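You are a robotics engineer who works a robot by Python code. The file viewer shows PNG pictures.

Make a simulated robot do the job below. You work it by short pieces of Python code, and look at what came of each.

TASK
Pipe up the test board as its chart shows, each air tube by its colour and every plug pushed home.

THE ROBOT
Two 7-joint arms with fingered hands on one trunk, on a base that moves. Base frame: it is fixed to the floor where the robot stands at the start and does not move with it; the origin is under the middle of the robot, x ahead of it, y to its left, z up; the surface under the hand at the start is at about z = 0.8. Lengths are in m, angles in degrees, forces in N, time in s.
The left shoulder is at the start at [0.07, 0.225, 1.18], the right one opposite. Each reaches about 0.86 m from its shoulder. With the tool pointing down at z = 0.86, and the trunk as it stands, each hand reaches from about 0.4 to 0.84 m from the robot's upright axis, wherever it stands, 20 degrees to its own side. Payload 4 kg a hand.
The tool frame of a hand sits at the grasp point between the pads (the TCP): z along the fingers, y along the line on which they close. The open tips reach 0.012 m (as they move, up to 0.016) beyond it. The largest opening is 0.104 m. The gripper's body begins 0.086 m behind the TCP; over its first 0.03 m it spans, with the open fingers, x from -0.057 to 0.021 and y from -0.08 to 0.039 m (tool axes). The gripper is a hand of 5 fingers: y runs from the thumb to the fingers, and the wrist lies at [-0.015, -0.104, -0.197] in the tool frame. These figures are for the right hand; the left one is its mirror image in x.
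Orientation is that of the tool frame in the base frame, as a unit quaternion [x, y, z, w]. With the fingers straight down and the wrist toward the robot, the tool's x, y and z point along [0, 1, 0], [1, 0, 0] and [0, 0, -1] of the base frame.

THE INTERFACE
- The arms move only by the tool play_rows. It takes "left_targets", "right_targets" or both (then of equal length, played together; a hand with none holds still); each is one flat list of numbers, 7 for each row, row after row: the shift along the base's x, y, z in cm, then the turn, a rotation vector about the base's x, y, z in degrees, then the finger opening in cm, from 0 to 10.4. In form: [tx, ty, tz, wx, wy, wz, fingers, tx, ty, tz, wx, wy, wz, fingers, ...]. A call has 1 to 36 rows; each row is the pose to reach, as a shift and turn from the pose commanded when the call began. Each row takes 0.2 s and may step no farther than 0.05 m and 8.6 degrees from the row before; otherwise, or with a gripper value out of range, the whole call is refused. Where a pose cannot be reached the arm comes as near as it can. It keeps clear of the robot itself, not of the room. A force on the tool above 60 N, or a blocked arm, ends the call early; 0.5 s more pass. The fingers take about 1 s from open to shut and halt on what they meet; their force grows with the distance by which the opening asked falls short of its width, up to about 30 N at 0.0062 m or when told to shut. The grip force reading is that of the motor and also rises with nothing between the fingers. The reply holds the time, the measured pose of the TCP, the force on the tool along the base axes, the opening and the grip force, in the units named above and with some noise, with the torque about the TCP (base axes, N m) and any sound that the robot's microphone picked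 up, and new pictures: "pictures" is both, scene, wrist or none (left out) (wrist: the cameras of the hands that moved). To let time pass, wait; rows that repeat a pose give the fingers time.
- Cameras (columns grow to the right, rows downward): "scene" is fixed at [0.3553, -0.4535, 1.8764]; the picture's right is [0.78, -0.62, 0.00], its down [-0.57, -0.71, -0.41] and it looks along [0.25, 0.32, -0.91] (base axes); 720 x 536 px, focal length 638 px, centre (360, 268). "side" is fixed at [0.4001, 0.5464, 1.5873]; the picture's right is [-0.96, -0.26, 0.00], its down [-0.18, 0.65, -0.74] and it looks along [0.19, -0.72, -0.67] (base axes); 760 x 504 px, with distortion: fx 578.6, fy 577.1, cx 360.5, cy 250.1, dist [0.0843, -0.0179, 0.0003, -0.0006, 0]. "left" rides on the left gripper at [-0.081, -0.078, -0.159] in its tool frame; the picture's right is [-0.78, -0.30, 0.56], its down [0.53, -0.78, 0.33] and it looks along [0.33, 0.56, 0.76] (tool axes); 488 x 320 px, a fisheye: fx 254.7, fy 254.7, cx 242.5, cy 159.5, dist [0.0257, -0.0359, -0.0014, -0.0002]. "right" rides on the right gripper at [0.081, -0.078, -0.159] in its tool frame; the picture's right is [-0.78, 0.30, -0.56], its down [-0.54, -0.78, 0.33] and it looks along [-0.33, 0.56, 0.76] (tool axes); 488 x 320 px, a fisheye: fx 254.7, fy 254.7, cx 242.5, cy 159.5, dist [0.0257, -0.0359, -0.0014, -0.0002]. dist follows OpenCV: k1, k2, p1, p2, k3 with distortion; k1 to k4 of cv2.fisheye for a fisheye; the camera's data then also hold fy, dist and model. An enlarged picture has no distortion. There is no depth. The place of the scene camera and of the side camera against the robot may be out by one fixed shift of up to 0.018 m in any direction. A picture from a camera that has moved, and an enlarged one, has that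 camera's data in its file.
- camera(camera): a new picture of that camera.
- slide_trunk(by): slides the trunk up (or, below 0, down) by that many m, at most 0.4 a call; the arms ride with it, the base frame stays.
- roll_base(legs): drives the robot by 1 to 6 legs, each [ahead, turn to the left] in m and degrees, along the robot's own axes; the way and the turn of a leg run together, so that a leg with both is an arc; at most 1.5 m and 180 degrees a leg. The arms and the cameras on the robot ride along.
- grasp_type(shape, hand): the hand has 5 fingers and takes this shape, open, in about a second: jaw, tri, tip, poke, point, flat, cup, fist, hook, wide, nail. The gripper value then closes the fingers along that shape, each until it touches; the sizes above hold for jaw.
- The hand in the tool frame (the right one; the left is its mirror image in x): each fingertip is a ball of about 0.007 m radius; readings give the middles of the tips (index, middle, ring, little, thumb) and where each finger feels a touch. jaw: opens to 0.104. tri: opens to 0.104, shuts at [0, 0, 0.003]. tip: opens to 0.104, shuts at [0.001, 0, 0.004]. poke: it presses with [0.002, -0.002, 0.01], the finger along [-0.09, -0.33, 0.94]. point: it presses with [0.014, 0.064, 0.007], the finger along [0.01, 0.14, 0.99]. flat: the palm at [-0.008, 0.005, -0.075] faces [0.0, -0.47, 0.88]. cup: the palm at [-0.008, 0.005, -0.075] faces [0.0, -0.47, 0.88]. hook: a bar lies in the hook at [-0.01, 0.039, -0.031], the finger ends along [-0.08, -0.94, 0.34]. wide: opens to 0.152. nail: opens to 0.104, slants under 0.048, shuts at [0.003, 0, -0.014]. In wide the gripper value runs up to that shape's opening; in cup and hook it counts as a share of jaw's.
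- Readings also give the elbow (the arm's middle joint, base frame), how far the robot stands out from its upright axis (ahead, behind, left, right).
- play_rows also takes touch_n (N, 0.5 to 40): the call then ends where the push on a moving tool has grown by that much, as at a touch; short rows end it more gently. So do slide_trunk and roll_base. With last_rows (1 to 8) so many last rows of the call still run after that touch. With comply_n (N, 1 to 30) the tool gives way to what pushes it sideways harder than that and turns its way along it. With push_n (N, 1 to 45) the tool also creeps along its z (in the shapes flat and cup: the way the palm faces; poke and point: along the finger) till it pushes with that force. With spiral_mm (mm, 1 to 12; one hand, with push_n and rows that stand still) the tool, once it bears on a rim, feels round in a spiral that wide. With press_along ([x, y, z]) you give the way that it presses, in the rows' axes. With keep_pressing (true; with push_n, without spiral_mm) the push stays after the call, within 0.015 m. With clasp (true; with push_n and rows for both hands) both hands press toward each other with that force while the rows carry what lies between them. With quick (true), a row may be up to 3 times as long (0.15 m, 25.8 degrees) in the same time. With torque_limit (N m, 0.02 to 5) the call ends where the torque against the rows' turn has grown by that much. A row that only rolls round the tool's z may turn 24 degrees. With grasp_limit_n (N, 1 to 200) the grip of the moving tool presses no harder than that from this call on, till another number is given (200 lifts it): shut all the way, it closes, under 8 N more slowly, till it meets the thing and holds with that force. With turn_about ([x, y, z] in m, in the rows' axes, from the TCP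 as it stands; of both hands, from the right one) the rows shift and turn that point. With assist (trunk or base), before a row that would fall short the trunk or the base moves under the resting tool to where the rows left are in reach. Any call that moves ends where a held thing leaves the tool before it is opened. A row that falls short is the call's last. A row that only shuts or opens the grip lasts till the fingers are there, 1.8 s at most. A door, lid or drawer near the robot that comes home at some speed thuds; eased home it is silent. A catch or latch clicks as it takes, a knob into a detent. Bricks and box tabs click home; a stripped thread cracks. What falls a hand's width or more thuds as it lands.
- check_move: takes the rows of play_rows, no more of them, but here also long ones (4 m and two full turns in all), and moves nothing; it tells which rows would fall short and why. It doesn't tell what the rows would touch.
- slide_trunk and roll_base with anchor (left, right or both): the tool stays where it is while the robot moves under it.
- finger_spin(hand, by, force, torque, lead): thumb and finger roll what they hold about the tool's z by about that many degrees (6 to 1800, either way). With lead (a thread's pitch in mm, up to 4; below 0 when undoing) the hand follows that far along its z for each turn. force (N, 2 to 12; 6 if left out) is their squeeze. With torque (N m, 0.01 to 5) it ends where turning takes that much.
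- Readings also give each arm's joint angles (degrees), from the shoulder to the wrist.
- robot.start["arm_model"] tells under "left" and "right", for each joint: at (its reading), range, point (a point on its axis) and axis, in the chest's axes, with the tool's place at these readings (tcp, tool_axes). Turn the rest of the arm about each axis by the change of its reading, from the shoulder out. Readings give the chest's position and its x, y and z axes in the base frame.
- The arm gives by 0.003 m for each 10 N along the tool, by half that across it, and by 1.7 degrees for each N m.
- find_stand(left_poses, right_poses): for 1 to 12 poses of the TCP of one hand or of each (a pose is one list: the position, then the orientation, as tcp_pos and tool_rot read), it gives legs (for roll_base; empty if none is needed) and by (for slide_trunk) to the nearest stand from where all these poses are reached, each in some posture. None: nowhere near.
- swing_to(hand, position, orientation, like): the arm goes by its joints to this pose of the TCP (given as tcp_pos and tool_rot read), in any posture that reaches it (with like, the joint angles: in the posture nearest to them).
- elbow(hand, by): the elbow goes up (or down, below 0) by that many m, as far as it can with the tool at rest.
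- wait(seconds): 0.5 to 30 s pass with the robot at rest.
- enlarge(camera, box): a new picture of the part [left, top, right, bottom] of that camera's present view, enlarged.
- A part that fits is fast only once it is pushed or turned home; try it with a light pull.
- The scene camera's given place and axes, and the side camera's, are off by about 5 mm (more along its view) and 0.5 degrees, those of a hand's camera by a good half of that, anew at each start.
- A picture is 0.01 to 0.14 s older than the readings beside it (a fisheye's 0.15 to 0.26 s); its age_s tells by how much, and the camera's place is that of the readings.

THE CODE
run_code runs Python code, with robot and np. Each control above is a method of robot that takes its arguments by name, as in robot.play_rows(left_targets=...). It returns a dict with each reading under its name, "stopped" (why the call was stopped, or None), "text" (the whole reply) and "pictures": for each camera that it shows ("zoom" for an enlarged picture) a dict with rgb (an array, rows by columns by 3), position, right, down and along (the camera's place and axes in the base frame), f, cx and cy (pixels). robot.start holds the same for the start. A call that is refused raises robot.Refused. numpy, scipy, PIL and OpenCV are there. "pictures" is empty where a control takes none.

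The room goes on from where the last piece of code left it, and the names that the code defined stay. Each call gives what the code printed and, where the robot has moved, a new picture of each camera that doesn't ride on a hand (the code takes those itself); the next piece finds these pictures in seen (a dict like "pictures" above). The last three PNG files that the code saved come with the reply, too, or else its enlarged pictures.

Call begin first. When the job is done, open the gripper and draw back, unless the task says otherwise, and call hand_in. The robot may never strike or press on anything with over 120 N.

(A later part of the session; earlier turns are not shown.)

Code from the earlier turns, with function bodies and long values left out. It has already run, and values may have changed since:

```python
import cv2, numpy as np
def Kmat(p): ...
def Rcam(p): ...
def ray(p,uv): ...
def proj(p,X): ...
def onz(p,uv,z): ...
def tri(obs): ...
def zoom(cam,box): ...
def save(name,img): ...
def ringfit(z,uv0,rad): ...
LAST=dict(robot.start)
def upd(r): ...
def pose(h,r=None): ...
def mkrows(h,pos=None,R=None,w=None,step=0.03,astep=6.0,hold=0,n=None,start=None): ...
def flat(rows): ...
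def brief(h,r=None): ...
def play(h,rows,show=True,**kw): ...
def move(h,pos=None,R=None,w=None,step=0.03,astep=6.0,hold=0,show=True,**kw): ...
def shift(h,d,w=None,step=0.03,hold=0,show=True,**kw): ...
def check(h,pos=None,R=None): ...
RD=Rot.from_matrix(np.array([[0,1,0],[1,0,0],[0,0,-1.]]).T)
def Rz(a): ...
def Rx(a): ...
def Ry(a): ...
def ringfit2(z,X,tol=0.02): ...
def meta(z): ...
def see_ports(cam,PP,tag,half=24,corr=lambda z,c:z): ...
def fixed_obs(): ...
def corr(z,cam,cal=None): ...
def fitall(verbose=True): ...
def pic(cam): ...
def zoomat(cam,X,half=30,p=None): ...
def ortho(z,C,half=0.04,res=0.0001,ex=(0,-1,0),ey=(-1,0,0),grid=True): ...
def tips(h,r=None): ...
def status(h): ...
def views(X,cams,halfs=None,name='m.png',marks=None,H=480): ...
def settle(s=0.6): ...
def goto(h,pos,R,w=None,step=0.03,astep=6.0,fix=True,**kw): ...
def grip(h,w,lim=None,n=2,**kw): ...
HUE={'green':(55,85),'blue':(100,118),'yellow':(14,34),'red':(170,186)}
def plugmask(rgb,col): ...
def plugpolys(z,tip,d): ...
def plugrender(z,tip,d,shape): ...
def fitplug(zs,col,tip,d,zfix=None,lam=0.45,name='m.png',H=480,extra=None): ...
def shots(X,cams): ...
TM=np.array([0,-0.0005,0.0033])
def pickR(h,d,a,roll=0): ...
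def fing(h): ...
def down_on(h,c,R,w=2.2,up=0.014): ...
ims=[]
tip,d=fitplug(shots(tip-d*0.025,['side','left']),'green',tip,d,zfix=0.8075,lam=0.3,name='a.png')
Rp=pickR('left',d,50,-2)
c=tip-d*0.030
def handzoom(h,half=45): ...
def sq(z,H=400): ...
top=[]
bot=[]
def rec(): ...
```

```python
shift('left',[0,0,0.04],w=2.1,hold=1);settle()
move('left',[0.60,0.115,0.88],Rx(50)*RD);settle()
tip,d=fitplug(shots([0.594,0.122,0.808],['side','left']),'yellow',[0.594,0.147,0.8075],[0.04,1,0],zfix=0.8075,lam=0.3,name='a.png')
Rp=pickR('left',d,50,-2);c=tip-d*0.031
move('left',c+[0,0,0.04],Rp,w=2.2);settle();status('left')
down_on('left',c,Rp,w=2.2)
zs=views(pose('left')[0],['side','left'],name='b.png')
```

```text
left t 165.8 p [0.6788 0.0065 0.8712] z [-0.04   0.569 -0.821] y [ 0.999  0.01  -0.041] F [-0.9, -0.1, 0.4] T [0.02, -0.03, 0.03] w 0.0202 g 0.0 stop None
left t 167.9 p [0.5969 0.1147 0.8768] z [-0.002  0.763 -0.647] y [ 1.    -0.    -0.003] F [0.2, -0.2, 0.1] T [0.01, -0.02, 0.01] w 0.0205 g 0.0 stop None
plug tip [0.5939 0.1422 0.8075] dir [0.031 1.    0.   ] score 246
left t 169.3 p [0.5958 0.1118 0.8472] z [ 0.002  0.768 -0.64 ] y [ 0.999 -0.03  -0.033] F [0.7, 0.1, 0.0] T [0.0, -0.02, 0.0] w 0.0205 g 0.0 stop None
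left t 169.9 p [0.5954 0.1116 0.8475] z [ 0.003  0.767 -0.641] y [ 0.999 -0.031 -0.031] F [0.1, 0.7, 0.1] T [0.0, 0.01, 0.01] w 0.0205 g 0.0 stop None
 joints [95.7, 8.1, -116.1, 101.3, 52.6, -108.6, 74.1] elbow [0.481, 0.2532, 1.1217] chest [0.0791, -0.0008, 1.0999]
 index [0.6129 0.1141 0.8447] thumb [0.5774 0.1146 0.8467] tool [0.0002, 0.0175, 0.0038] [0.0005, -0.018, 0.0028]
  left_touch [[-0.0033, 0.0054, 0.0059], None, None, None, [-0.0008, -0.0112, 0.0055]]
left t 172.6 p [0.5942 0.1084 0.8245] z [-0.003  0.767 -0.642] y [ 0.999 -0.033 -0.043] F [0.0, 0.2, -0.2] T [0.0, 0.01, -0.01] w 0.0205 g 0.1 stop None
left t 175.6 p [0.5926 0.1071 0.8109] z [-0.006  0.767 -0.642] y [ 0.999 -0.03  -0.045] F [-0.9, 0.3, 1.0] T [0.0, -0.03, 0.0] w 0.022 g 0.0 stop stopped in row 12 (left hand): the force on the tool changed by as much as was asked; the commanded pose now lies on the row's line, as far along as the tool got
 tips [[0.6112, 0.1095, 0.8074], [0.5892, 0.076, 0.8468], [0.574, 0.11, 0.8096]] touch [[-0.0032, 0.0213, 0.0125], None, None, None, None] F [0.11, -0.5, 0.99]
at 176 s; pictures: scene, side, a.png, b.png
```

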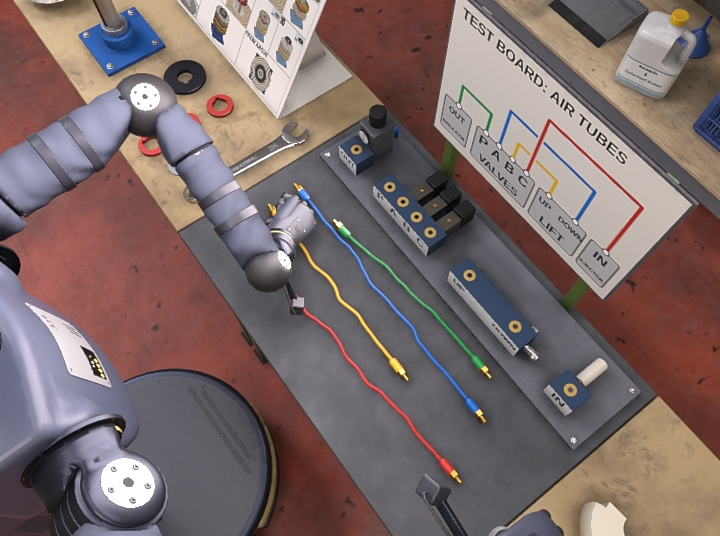

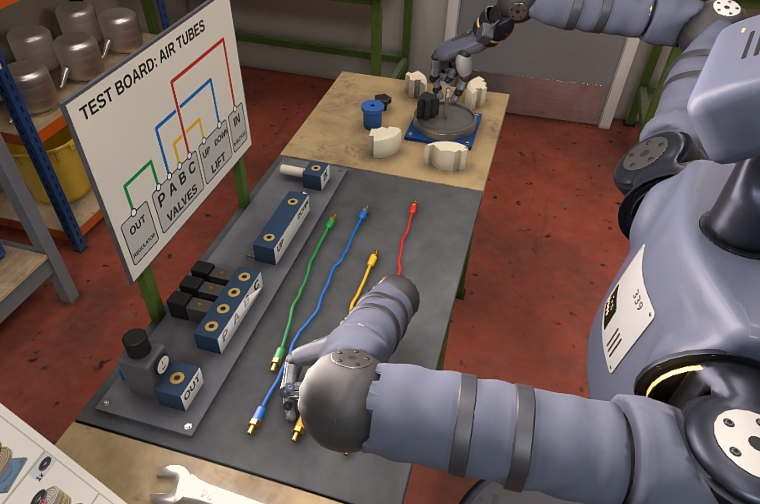

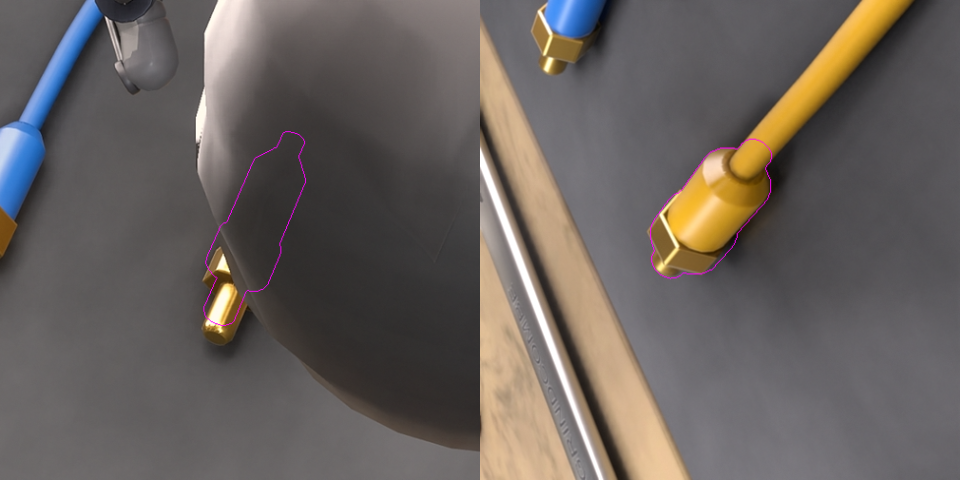

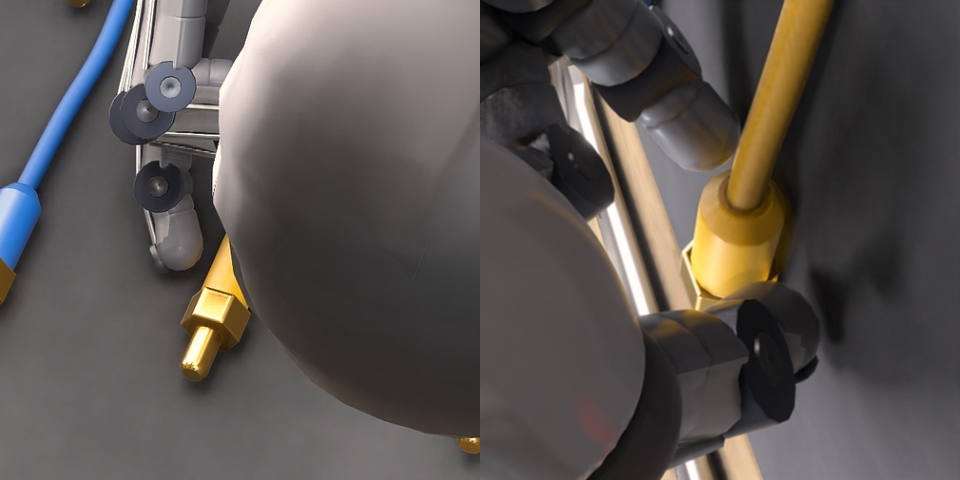

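```python
tip=np.array([0.5942,0.147,0.8075]);d=np.array([0.035,0.9994,0])
Rp=pickR('left',d,52,0.3);c=tip-d*0.030
shift('left',[0,0,0.006],show=False);settle()
down_on('left',c,Rp,w=2.2,up=0.005)
grip('left',0,6);fing('left');print(tips('left')[[0,4]])
shift('left',[0,0,0.012],step=0.003);settle();fing('left')
grip('left',0,9,show=False);settle();fing('left')
top=[];bot=[]
def rec():
    top.append(sq(handzoom('left')));bot.append(sq(zoomat('scene',pose('left')[0]+[0,-0.03,-0.01],50)))
rec()
for i in range(3):
    if LAST['left_width']<0.008: break
    p,R=pose('left');r=move('left',p+[0,0,0.006],Rx(-15)*R,astep=2,show=False);settle();print(r['stopped']);fing('left');rec()
save('m.png',np.vstack([np.hstack(top),np.hstack(bot)]))
```

```text
left t 179.6 p [0.5938 0.1146 0.8143] z [ 0.023  0.787 -0.617] y [ 1.   -0.03 -0.  ] F [0.5, -0.1, -0.7] T [0.0, -0.01, 0.02] w 0.022 g 0.1 stop None
left t 181.5 p [0.5943 0.1144 0.8101] z [ 0.023  0.787 -0.617] y [ 1.   -0.03 -0.  ] F [-0.3, 1.2, 1.3] T [0.03, 0.0, 0.02] w 0.0235 g 0.1 stop stopped in row 7 (left hand): the force on the tool changed by as much as was asked; the commanded pose now lies on the row's line, as far along as the tool got
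 tips [[0.6131, 0.1185, 0.8072], [0.5898, 0.0824, 0.8453], [0.5761, 0.1174, 0.807]] touch [None, None, None, None, [-0.0031, -0.0218, 0.012]] F [-0.23, 0.24, 1.56]
left t 183.4 p [0.5948 0.115  0.8107] z [ 0.026  0.787 -0.617] y [ 1.    -0.031  0.002] F [-0.1, 0.7, 3.1] T [0.0, -0.03, 0.0] w 0.0132 g 4.0 stop None
  w 0.0132 g 4.0 tips [-0.0008, 0.0129, 0.0047] [0.0082, -0.0029, -0.0524] [-0.0001, -0.0163, 0.0022] touch [[-0.0021, 0.0107, 0.008], None, None, None, [-0.0007, -0.0097, 0.0045]]
[[0.6078 0.1178 0.8072]
 [0.5786 0.1172 0.8092]]
left t 184.8 p [0.5959 0.1132 0.8209] z [ 0.023  0.787 -0.617] y [ 1.   -0.03 -0.  ] F [0.1, 0.3, -0.6] T [-0.03, 0.02, 0.02] w 0.0147 g 3.2 stop None
  w 0.0147 g 2.8 tips [-0.0008, 0.0129, 0.0047] [0.0096, -0.0033, -0.0539] [-0.0001, -0.0163, 0.0022] touch [[-0.0002, 0.007, 0.004], None, None, None, [-0.0017, -0.0103, 0.0043]]
  w 0.0133 g 4.0 tips [-0.0007, 0.0119, 0.0039] [0.0089, -0.0032, -0.0549] [0.0006, -0.0164, 0.0032] touch [[-0.0001, 0.0074, 0.0039], None, None, None, [-0.0011, -0.0099, 0.0046]]
None
  w 0.0122 g 3.7 tips [-0.0014, 0.0097, 0.0027] [0.0089, -0.0032, -0.0549] [-0.0016, -0.0128, 0.003] touch [[-0.0015, 0.0073, 0.0033], None, None, None, [-0.0009, -0.0086, 0.0032]]
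None
  w 0.0121 g 4.0 tips [-0.0014, 0.0097, 0.0027] [0.0089, -0.0032, -0.0549] [-0.0016, -0.0128, 0.003] touch [[-0.0014, 0.0073, 0.0029], None, None, None, [-0.0016, -0.0074, 0.003]]
None
  w 0.0053 g 4.1 tips [-0.0007, 0.0087, 0.0038] [0.0089, -0.0032, -0.0549] [0.0001, -0.0106, 0.0023] touch [[-0.0013, 0.0074, 0.0039], None, None, None, [-0.0004, -0.0077, 0.0034]]
at 194 s; pictures: scene, side, m.png
```

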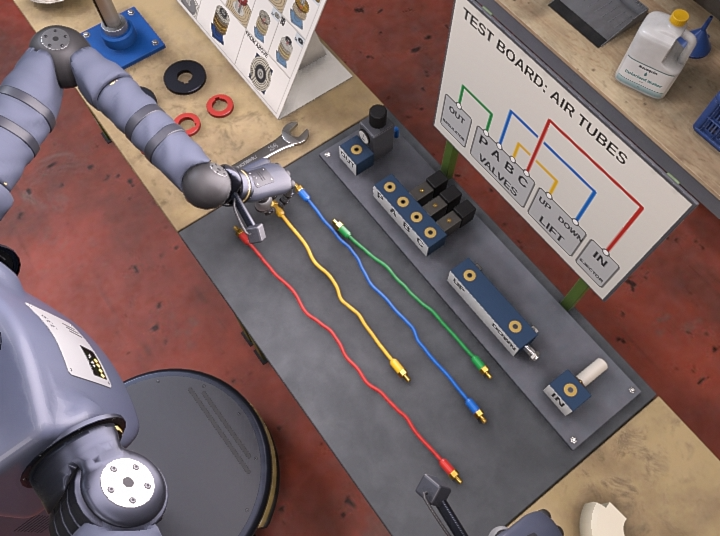

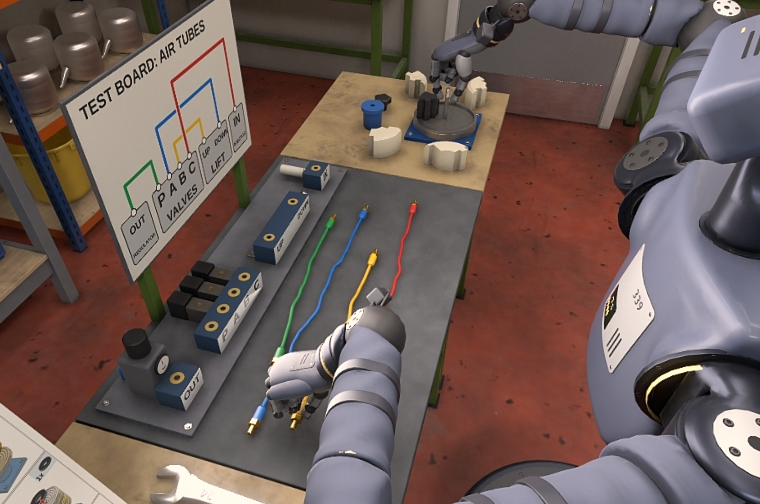

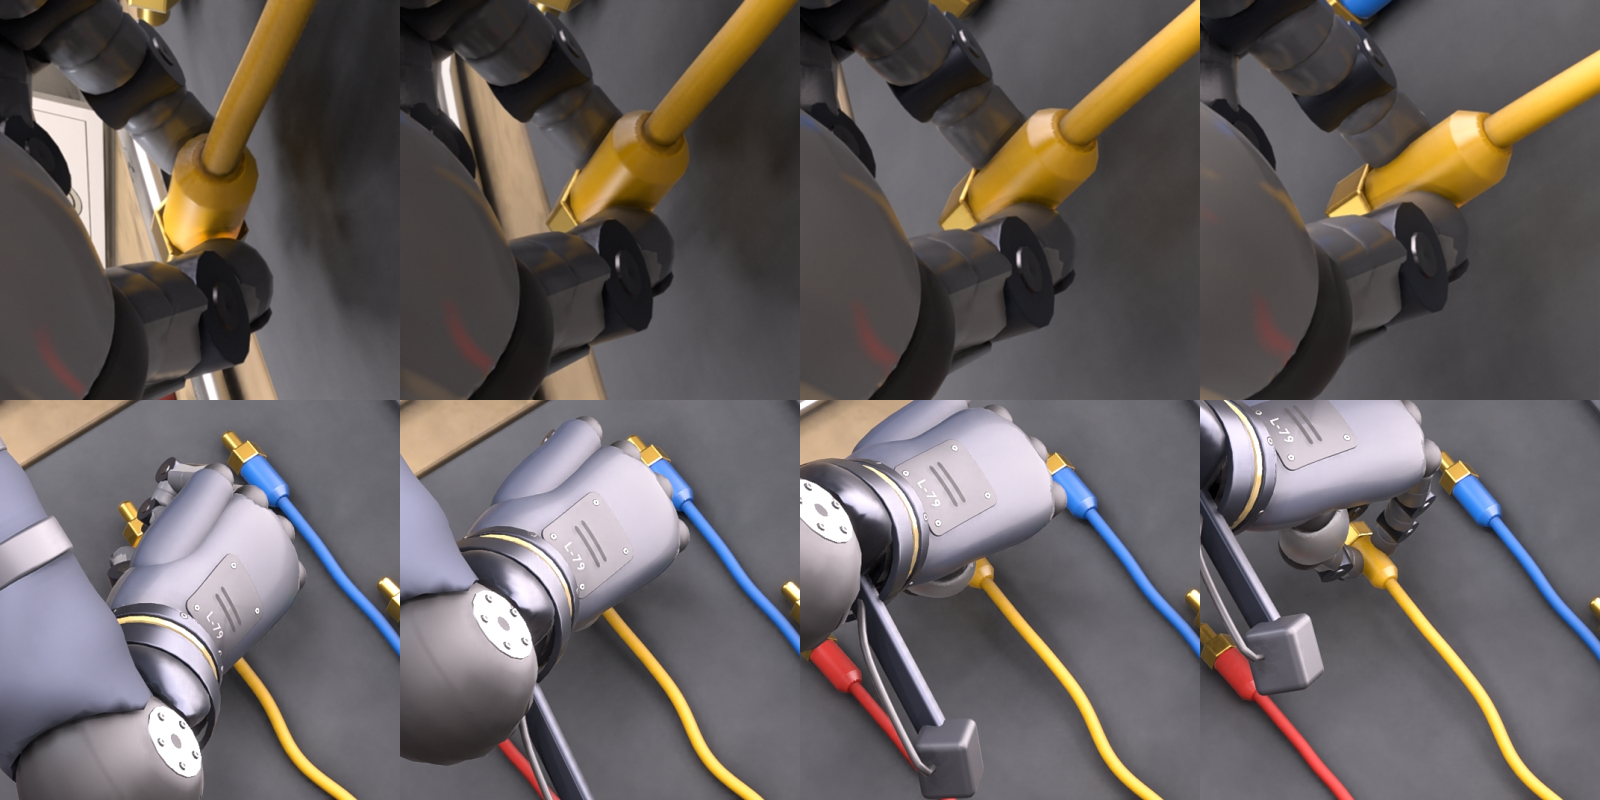

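```python
p,R=pose('left');status('left')
zs=shots(p,['scene','side','left'])
tip2,d2=fitplug(zs,'yellow',p+[0,0.03,-0.008],[0,1,-0.2],lam=0.15,name='a.png')
def tubepts(z,col):
    m=plugmask(z['rgb'],col);return m
zl=pic('left');zsn=zoomat('scene',p+[0,-0.12,-0.02],110)
save('b.png',np.hstack([cv2.resize(zl['rgb'],None,fx=536/320,fy=536/320,interpolation=cv2.INTER_CUBIC),zsn['rgb']]))
# a side look from the right hand's camera
print(pose('right'))
zr=zoomat('right',p+[0,-0.1,0],60);save('c.png',zr['rgb'])
```

```text
left t 194.5 p [0.5945 0.115  0.8387] z [ 0.028  0.122 -0.992] y [ 0.999 -0.021  0.026] F [-0.6, 0.1, 0.3] T [0.03, -0.01, 0.0] w 0.0053 g 4.1 stop None
 joints [91.4, 36.5, -103.8, 118.8, 45.1, -81.1, 86.7] elbow [0.4276, 0.4049, 1.1008] chest [0.0809, -0.0005, 1.1]
 index [0.6033 0.1146 0.8351] thumb [0.584  0.1156 0.8362] tool [-0.0007, 0.0087, 0.0038] [0.0001, -0.0106, 0.0023]
  left_touch [[-0.0013, 0.0074, 0.0039], None, None, None, [-0.0004, -0.0077, 0.0034]]
plug tip [0.5984 0.1383 0.8312] dir [ 0.083  0.996 -0.022] score 383
(array([ 0.4998, -0.5491,  1.0205]), Rotation.from_matrix(array([[ 0.2565,  0.9665,  0.002 ],
                            [ 0.9665, -0.2565,  0.004 ],
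                            [ 0.0044,  0.0009, -1.    ]])))
at 194 s; pictures: a.png, b.png, c.png
```

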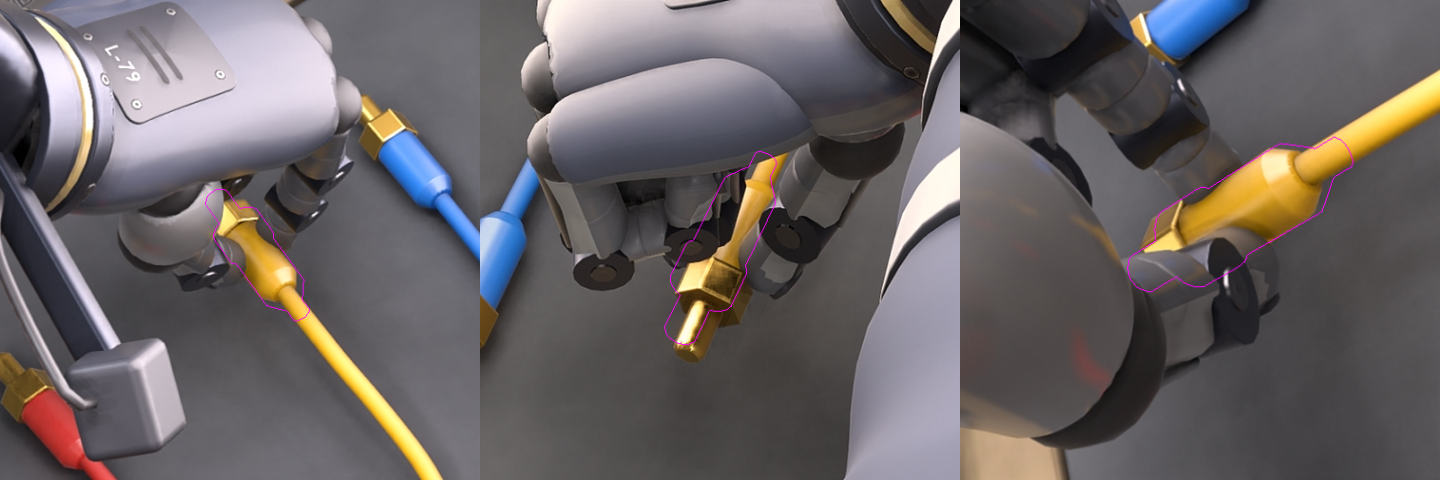

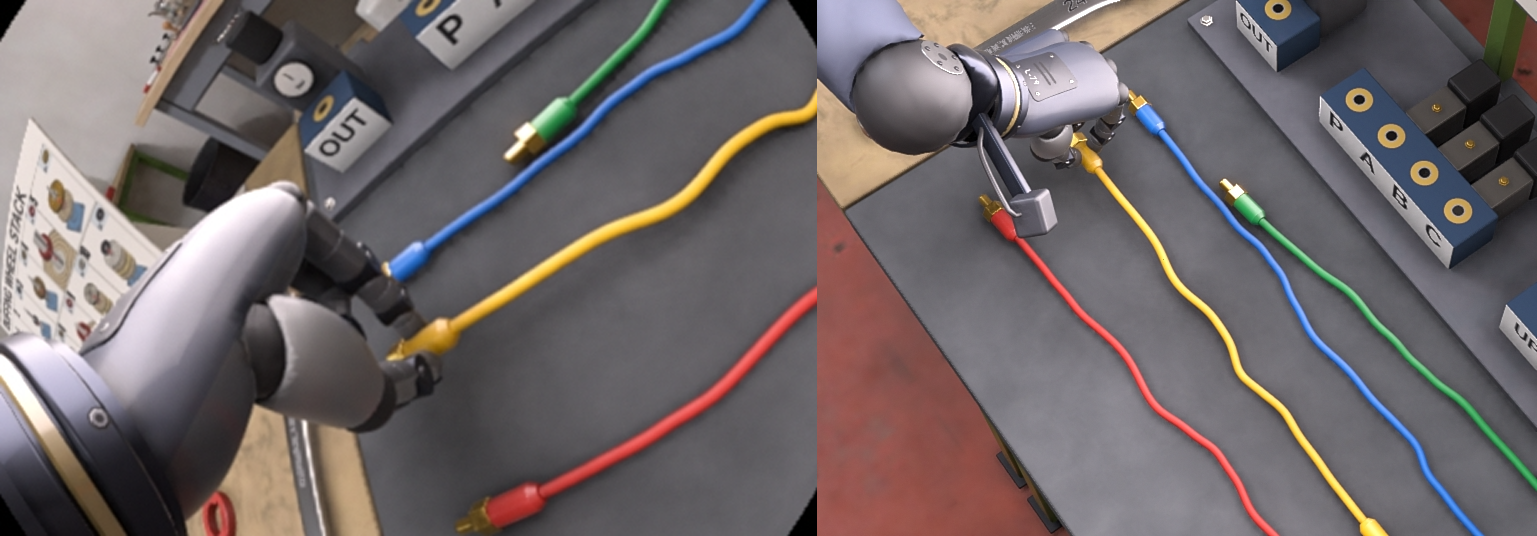

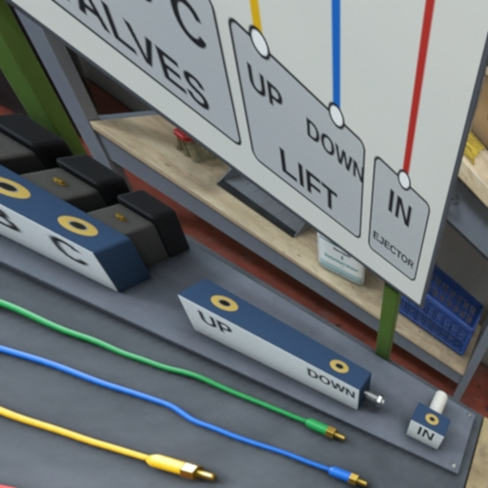

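```python
def colmask(rgb,col):
    hsv=cv2.cvtColor(cv2.GaussianBlur(rgb,(0,0),0.8),cv2.COLOR_RGB2HSV).astype(int);H,S,V=hsv[...,0],hsv[...,1],hsv[...,2]
    lo,hi=HUE[col];Hh=np.where(H<hi-180,H+180,H)
    return ((Hh>=lo)&(Hh<=hi)&(S>120)&(V>(110 if col in('blue','red') else 60))).astype(np.uint8)
def trace(zs,col,ys,xr,zr):
    D=[cv2.distanceTransform(colmask(z['rgb'],col),cv2.DIST_L2,5) for z in zs];out=[]
    for y in ys:
        X,Z=np.meshgrid(np.arange(*xr,0.0005),np.arange(*zr,0.0005));Pp=np.c_[X.ravel(),np.full(X.size,y),Z.ravel()];s=np.ones(len(Pp))
        for z,dd in zip(zs,D):
            uv=proj(z,Pp).astype(np.float32);sc=z['f']/((Pp-z['position'])@z['along'])/1000
            s*=cv2.remap(dd,uv[:,0].reshape(X.shape),uv[:,1].reshape(X.shape),cv2.INTER_LINEAR).ravel()/sc
        i=s.argmax();out.append(np.r_[Pp[i],s[i]])
    return np.array(out)
zl2=zoomat('left',[0.59,0.0,0.82],120)
print(trace([zsn,zl2],'yellow',np.arange(0.09,-0.16,-0.02),(0.57,0.615),(0.795,0.85)))
shift('left',[0,0,-0.024],step=0.004,touch_n=2.5);grip('left',2.2,n=3);shift('left',[0,0,0.05]);settle()
```

```text
[[ 0.5935  0.09    0.8365 12.4172]
 [ 0.592   0.07    0.8335  5.9113]
 [ 0.593   0.05    0.8285  4.5894]
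 [ 0.592   0.03    0.8275  4.2968]
 [ 0.589   0.01    0.824   5.2473]
 [ 0.5855 -0.01    0.818   5.3198]
 [ 0.5895 -0.03    0.809   7.1139]
 [ 0.5905 -0.05    0.8125  7.2849]
 [ 0.588  -0.07    0.813   7.4529]
 [ 0.5815 -0.09    0.8085  8.2175]
 [ 0.5835 -0.11    0.799   9.2148]
 [ 0.588  -0.13    0.7955 10.5107]
 [ 0.5875 -0.15    0.8005  6.9433]]
left t 196.2 p [0.5951 0.1139 0.8158] z [ 0.028  0.122 -0.992] y [ 0.999 -0.021  0.026] F [1.2, 0.1, 0.1] T [0.0, -0.01, 0.02] w 0.0054 g 4.2 stop None
left t 198.1 p [0.5947 0.114  0.8159] z [ 0.028  0.122 -0.992] y [ 0.999 -0.021  0.026] F [-0.2, 0.7, 0.1] T [0.0, 0.01, 0.0] w 0.0221 g 0.1 stop None
left t 199.2 p [0.5937 0.1152 0.866 ] z [ 0.028  0.122 -0.992] y [ 0.999 -0.021  0.026] F [0.0, -0.3, 0.4] T [0.04, 0.02, 0.01] w 0.0221 g 0.1 stop None
at 200 s; pictures: scene, side, 584_zoom.png
```

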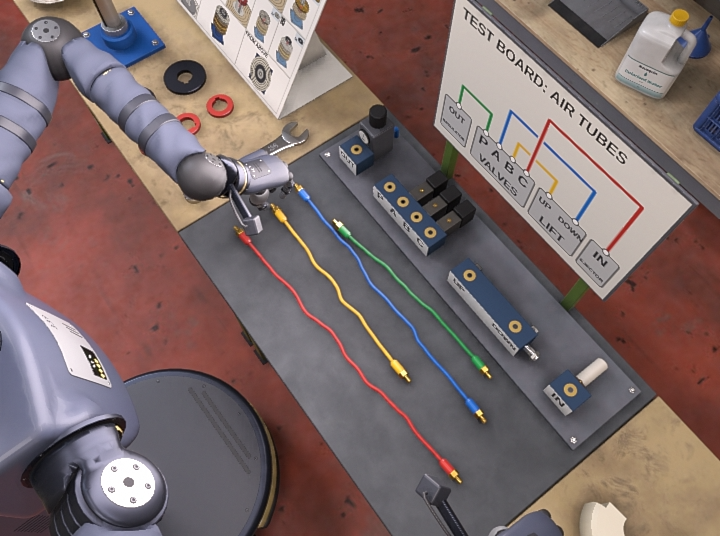

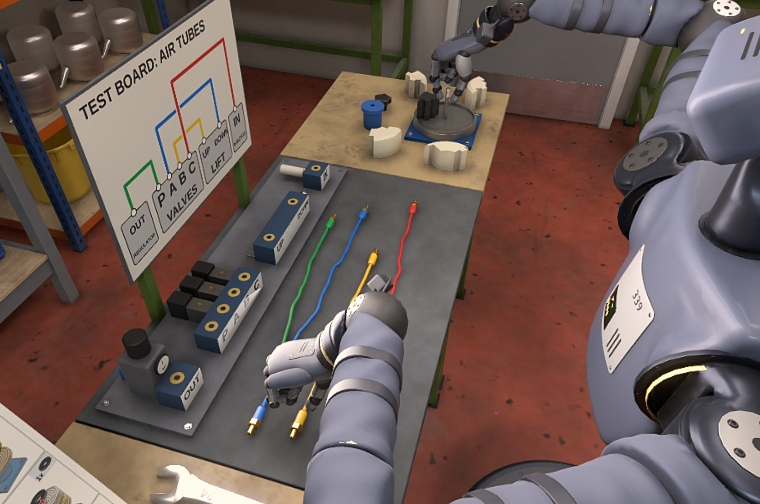

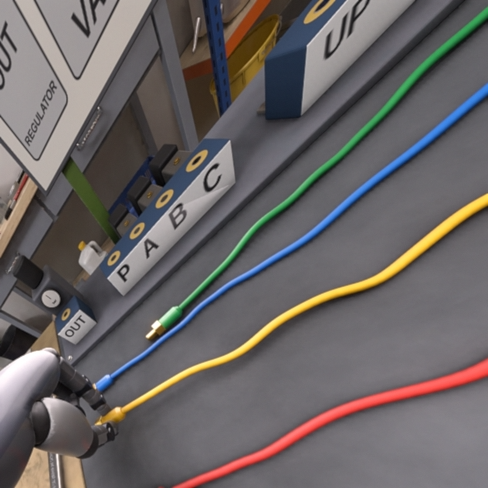

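```python
move('left',[0.594,0.13,0.92],RD);settle()
upd(robot.grasp_type(shape='tri',hand='left'));grip('left',2.0,200,n=3,show=False);settle()
tip,d=fitplug(shots([0.594,0.122,0.808],['scene','side','left']),'yellow',[0.596,0.144,0.8075],[0.04,1,0],zfix=0.8075,lam=0.15,name='a.png')
Rp=pickR('left',d,0,0);c=tip-d*0.029
move('left',c+[0,0,0.04],Rp,w=2.0);settle()
down_on('left',c,Rp,w=2.0)
zs=views(pose('left')[0],['side','left'],name='b.png')
```

```text
left t 200.6 p [0.5968 0.1281 0.9217] z [ 0.001 -0.001 -1.   ] y [1.    0.004 0.001] F [0.8, -0.3, 0.9] T [-0.02, -0.04, 0.01] w 0.0221 g 0.0 stop None
plug tip [0.5984 0.1414 0.8075] dir [0.051 0.999 0.   ] score 561
left t 205.6 p [0.5963 0.1138 0.846 ] z [-0.007 -0.001 -1.   ] y [ 0.999 -0.051 -0.007] F [-0.7, -0.1, -0.6] T [-0.04, 0.0, 0.0] w 0.0176 g 0.0 stop None
left t 208.5 p [0.5985 0.1131 0.8243] z [ 0.008 -0.    -1.   ] y [ 0.999 -0.052  0.008] F [-0.8, 0.2, 0.5] T [-0.04, -0.01, 0.03] w 0.0176 g 0.0 stop None
left t 211.2 p [0.5993 0.1114 0.8124] z [ 0.007 -0.002 -1.   ] y [ 0.999 -0.052  0.007] F [0.2, 0.1, 0.7] T [-0.02, 0.02, -0.04] w 0.0181 g 0.0 stop stopped in row 11 (left hand): the force on the tool changed by as much as was asked; the commanded pose now lies on the row's line, as far along as the tool got
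 tips [[0.6162, 0.1025, 0.8083], [0.617, 0.1193, 0.8089], [0.5809, 0.1126, 0.8103]] touch [None, None, None, None, [-0.0024, -0.02, 0.0115]] F [-0.02, 0.28, -0.03]
at 212 s; pictures: scene, side, a.png, b.png
```

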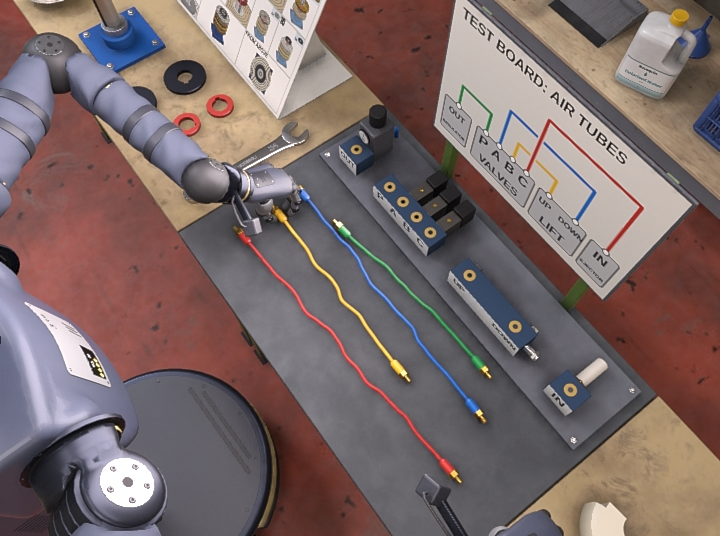

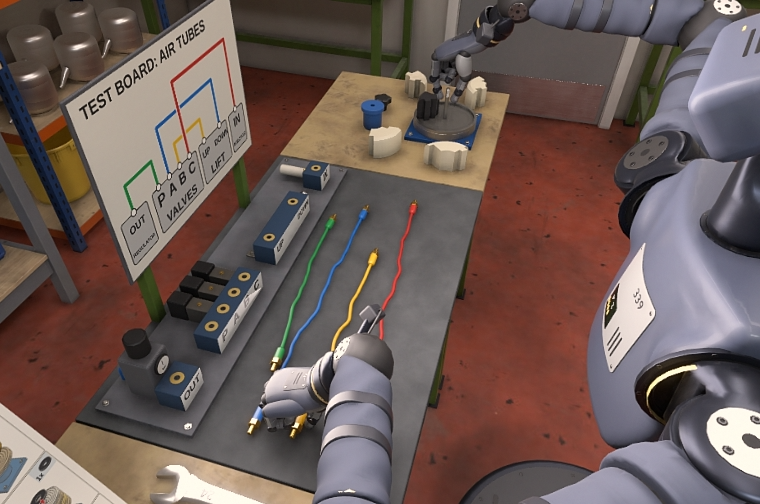

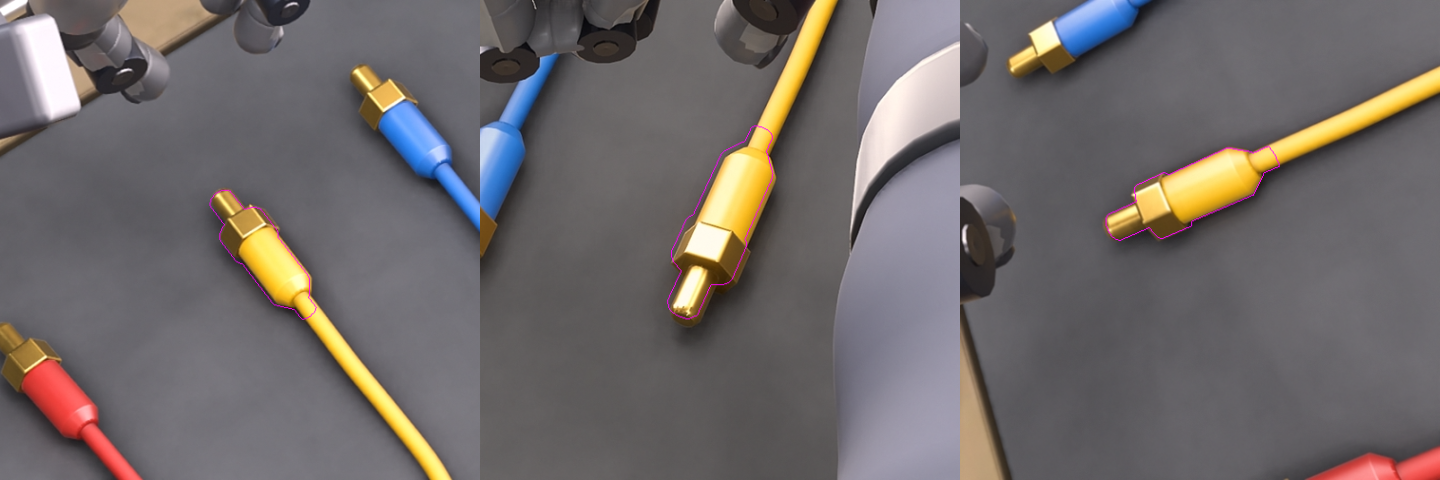

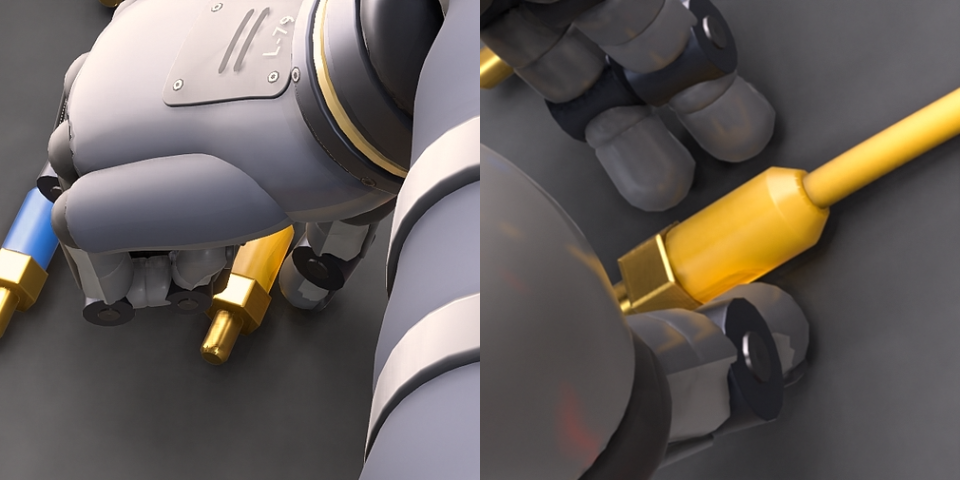

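```python
grip('left',0,5,push_n=3);fing('left');print(tips('left')[[0,1,4]])
shift('left',[0,0,0.012],step=0.003);settle();fing('left')
top=[];bot=[]
rec()
for i in range(3):
    if LAST['left_width']<0.009: break
    p,R=pose('left');r=move('left',p+[0,0,0.014],Rx(-15)*R,astep=2,show=False);settle();print(r['stopped']);fing('left');rec()
save('m.png',np.vstack([np.hstack(top),np.hstack(bot)]))
```

```text
left t 213.1 p [0.5992 0.1111 0.8121] z [ 0.007 -0.002 -1.   ] y [ 0.999 -0.052  0.007] F [-0.4, 0.4, 2.2] T [-0.01, 0.06, -0.01] w 0.0127 g 5.1 stop None
  w 0.0127 g 5.1 tips [-0.0087, 0.012, 0.0041] [0.0088, 0.013, 0.0043] [0.0003, -0.0157, 0.0026] touch [[-0.0089, 0.0071, 0.005], [0.0084, 0.0078, 0.0059], None, None, [-0.0008, -0.0116, 0.006]]
[[0.6108 0.1018 0.8081]
 [0.6127 0.1192 0.8079]
 [0.5836 0.1122 0.8094]]
left t 214.4 p [0.5976 0.1121 0.8225] z [ 0.008 -0.    -1.   ] y [ 0.999 -0.052  0.008] F [-0.4, 0.8, -0.8] T [-0.01, 0.04, 0.0] w 0.0126 g 5.2 stop None
  w 0.0126 g 5.2 tips [-0.0087, 0.012, 0.0041] [0.0088, 0.013, 0.0043] [-0.0004, -0.0153, 0.0028] touch [[-0.0091, 0.0067, 0.0049], [0.0086, 0.007, 0.0053], None, None, [-0.0004, -0.01, 0.0047]]
None
  w 0.0075 g 0.0 tips [-0.0076, 0.008, 0.0044] [0.0092, 0.0092, 0.0033] [-0.0014, -0.009, 0.0023] touch [[-0.009, 0.0069, 0.0063], [0.0089, 0.0064, 0.0038], None, None, [0.0001, -0.0086, 0.0044]]
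at 218 s; pictures: scene, side, m.png
```

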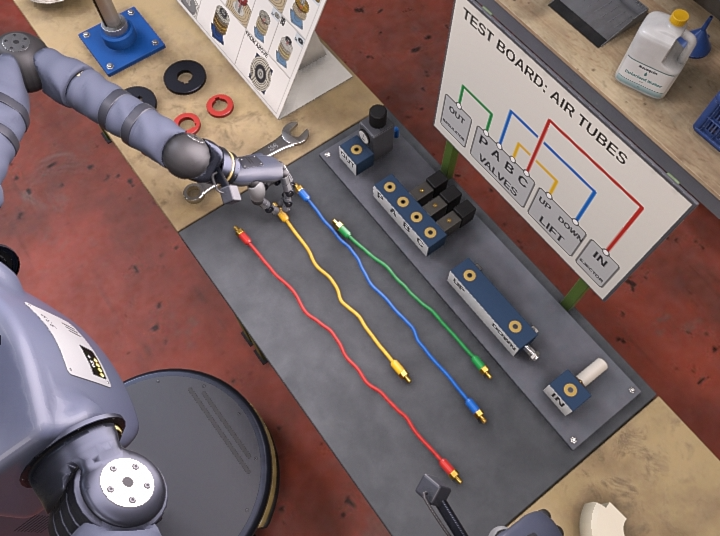

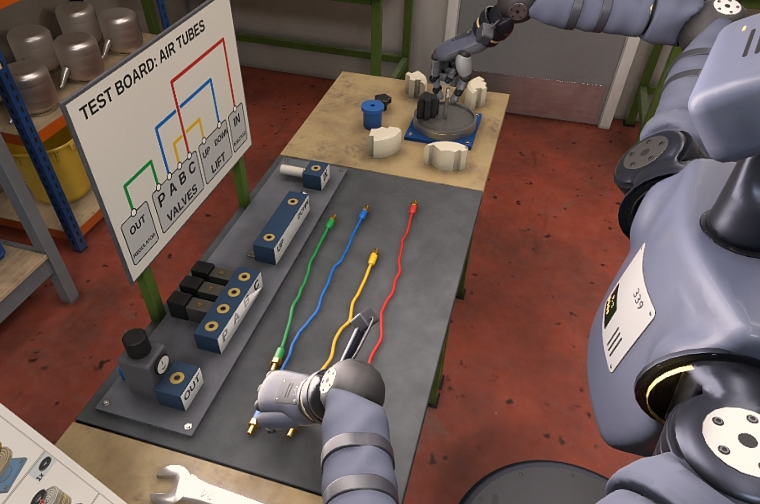

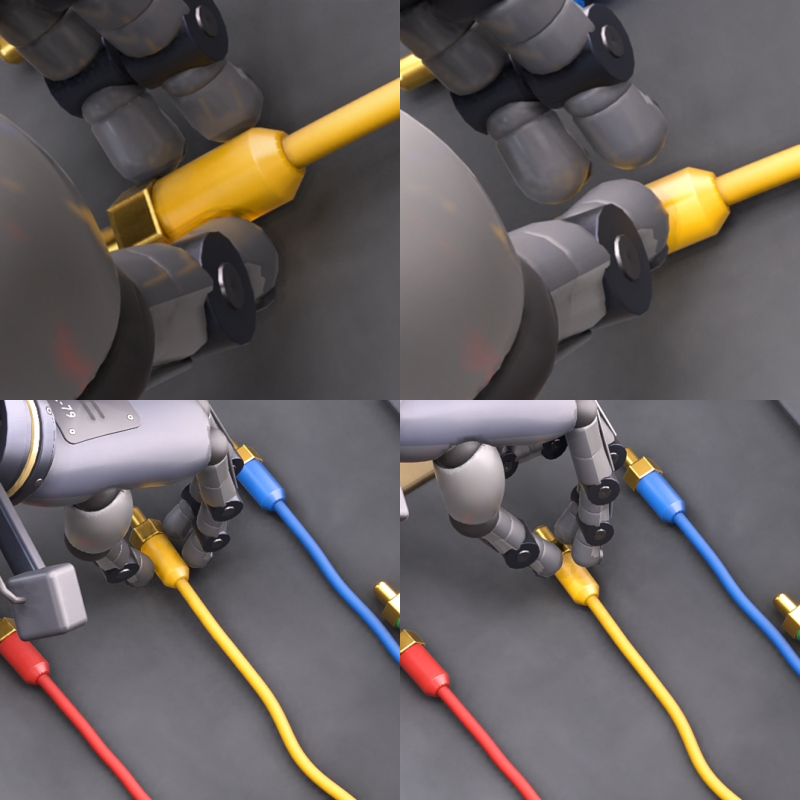

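```python
move('left',[0.594,0.13,0.90],RD,w=2.4);settle()
upd(robot.grasp_type(shape='nail',hand='left'));grip('left',2.6,200,n=3,show=False);settle()
tip,d=fitplug(shots(tip-d*0.025,['scene','side','left']),'yellow',tip,d,zfix=0.8075,lam=0.15,name='a.png')
TM_tip=TM.copy();TM_nail=np.array([-0.002,-0.0008,-0.0145]);TM=TM_nail
Rp=pickR('left',d,0,0);c=tip-d*0.031
goto('left',c-Rp.apply(TM)+[0,0,0.025],Rp)
down_on('left',c,Rp,w=2.6)
zs=views(c,['scene','side','left'],name='b.png')
```

```text
left t 218.8 p [0.5932 0.129  0.9011] z [ 0.     0.003 -1.   ] y [ 1.    -0.006 -0.   ] F [0.6, 0.1, -0.3] T [-0.02, 0.01, -0.03] w 0.0228 g 0.0 stop None
plug tip [0.6034 0.1403 0.8075] dir [0.073 0.997 0.   ] score 547
left t 225.5 p [0.6028 0.1118 0.8174] z [ 0.002  0.004 -1.   ] y [ 0.998 -0.069  0.001] F [-0.7, -1.2, 0.0] T [0.02, 0.05, -0.01] w 0.0257 g 0.1 stop None
left t 227.8 p [0.6029 0.1105 0.8082] z [-0.001  0.004 -1.   ] y [ 0.997 -0.075 -0.002] F [-0.5, -0.3, -0.4] T [-0.01, -0.03, 0.0] w 0.0257 g 0.0 stop None
left t 230.8 p [0.603  0.1123 0.7938] z [ 0.     0.006 -1.   ] y [ 0.997 -0.075 -0.   ] F [-0.5, 0.5, 0.7] T [-0.01, -0.02, 0.04] w 0.0258 g 0.2 stop stopped in row 12 (left hand): the force on the tool changed by as much as was asked; the commanded pose now lies on the row's line, as far along as the tool got
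 tips [[0.6226, 0.1084, 0.8076], [0.5997, 0.1202, 0.8407], [0.5813, 0.1112, 0.8094]] touch [[-0.0067, 0.0155, -0.0073], None, None, None, None] F [-0.64, -0.07, 1.47]
at 231 s; pictures: scene, side, a.png, b.png
```

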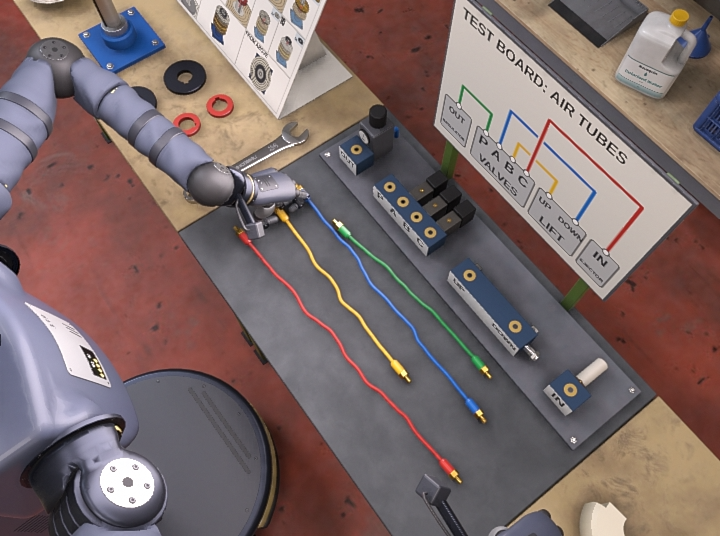

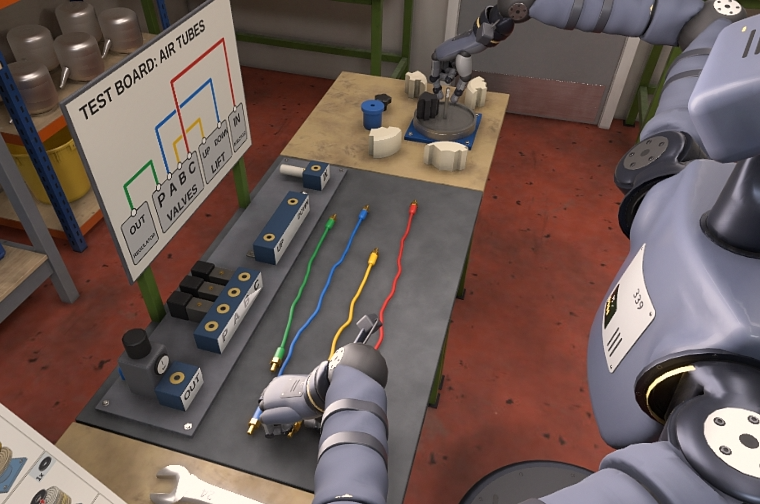

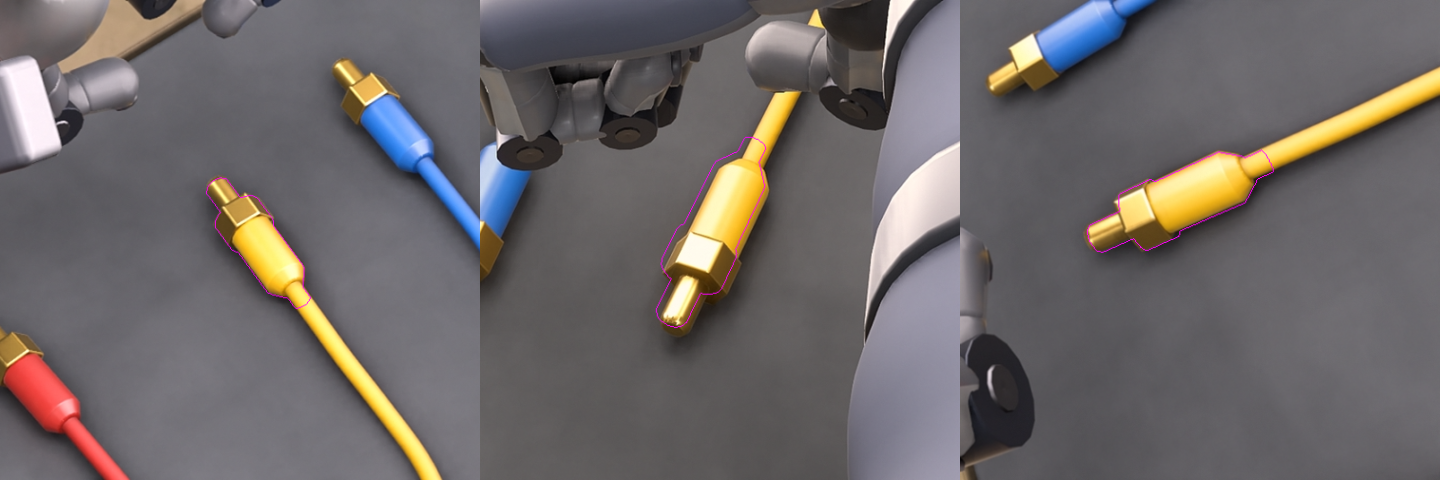

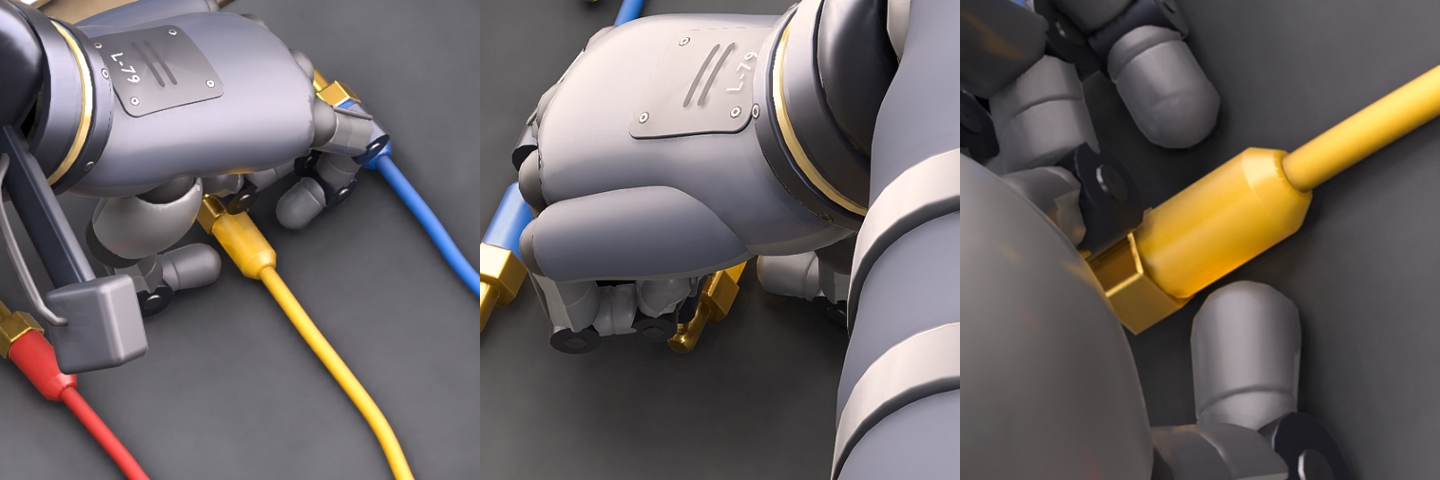

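```python
grip('left',0,5,push_n=3);fing('left');print(tips('left')[[0,4]])
shift('left',[0,0,0.012],step=0.003);settle();fing('left')
def pinch(h):
    p,R=pose(h);return p+R.apply(TM)
def handzoom(h,half=45): return zoomat(h,pinch(h),half)
def turn(h,dR,dp=(0,0,0),astep=2,**kw):
    p,R=pose(h);c=pinch(h)+np.array(dp);R2=dR*R
    r=move(h,c-R2.apply(TM),R2,astep=astep,show=False,**kw);settle();print(r['stopped']);fing(h);return r
top=[];bot=[]
rec()
for i in range(3):
    if LAST['left_width']<0.004: break
    turn('left',Rx(-15),[0,0,0.014]);rec()
save('m.png',np.vstack([np.hstack(top),np.hstack(bot)]))
```

```text
left t 232.9 p [0.603  0.112  0.7934] z [ 0.     0.003 -1.   ] y [ 0.997 -0.075 -0.   ] F [-0.4, 0.0, 1.8] T [0.01, -0.02, -0.01] w 0.0136 g 4.5 stop None
  w 0.0136 g 4.5 tips [-0.003, 0.0122, -0.0138] [0.0097, -0.0044, -0.0534] [-0.0024, -0.0146, -0.0152] touch [[-0.0042, 0.0117, -0.0132], None, None, None, [-0.0033, -0.009, -0.0139]]
[[0.6149 0.1081 0.8072]
 [0.5883 0.1107 0.8086]]
left t 234.3 p [0.6031 0.1127 0.8031] z [ 0.     0.006 -1.   ] y [ 0.997 -0.075 -0.   ] F [-0.2, -0.1, -0.1] T [-0.01, 0.03, -0.03] w 0.0118 g 5.0 stop None
  w 0.0118 g 5.1 tips [-0.0044, 0.0121, -0.0143] [0.0095, -0.0029, -0.0567] [-0.0032, -0.0135, -0.0145] touch [[-0.0041, 0.0068, -0.0154], None, None, None, [-0.0029, -0.0088, -0.0138]]
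None
  w 0.0117 g 4.7 tips [-0.0044, 0.0121, -0.0143] [0.0095, -0.0029, -0.0567] [-0.0032, -0.0135, -0.0145] touch [[-0.0036, 0.0074, -0.0153], None, None, None, [-0.0033, -0.0095, -0.0135]]
None
  w 0.0116 g 5.2 tips [-0.0044, 0.0121, -0.0143] [0.0095, -0.0029, -0.0567] [-0.0038, -0.0135, -0.0159] touch [[-0.0036, 0.0072, -0.0147], None, None, None, [-0.0033, -0.0084, -0.0139]]
None
  w 0.0116 g 5.2 tips [-0.0044, 0.0121, -0.0143] [0.0095, -0.0029, -0.0567] [-0.0038, -0.0135, -0.0159] touch [[-0.0037, 0.007, -0.0149], [0.011, 0.0028, -0.031], None, None, [-0.0019, -0.008, -0.0148]]
at 243 s; pictures: scene, side, m.png
```

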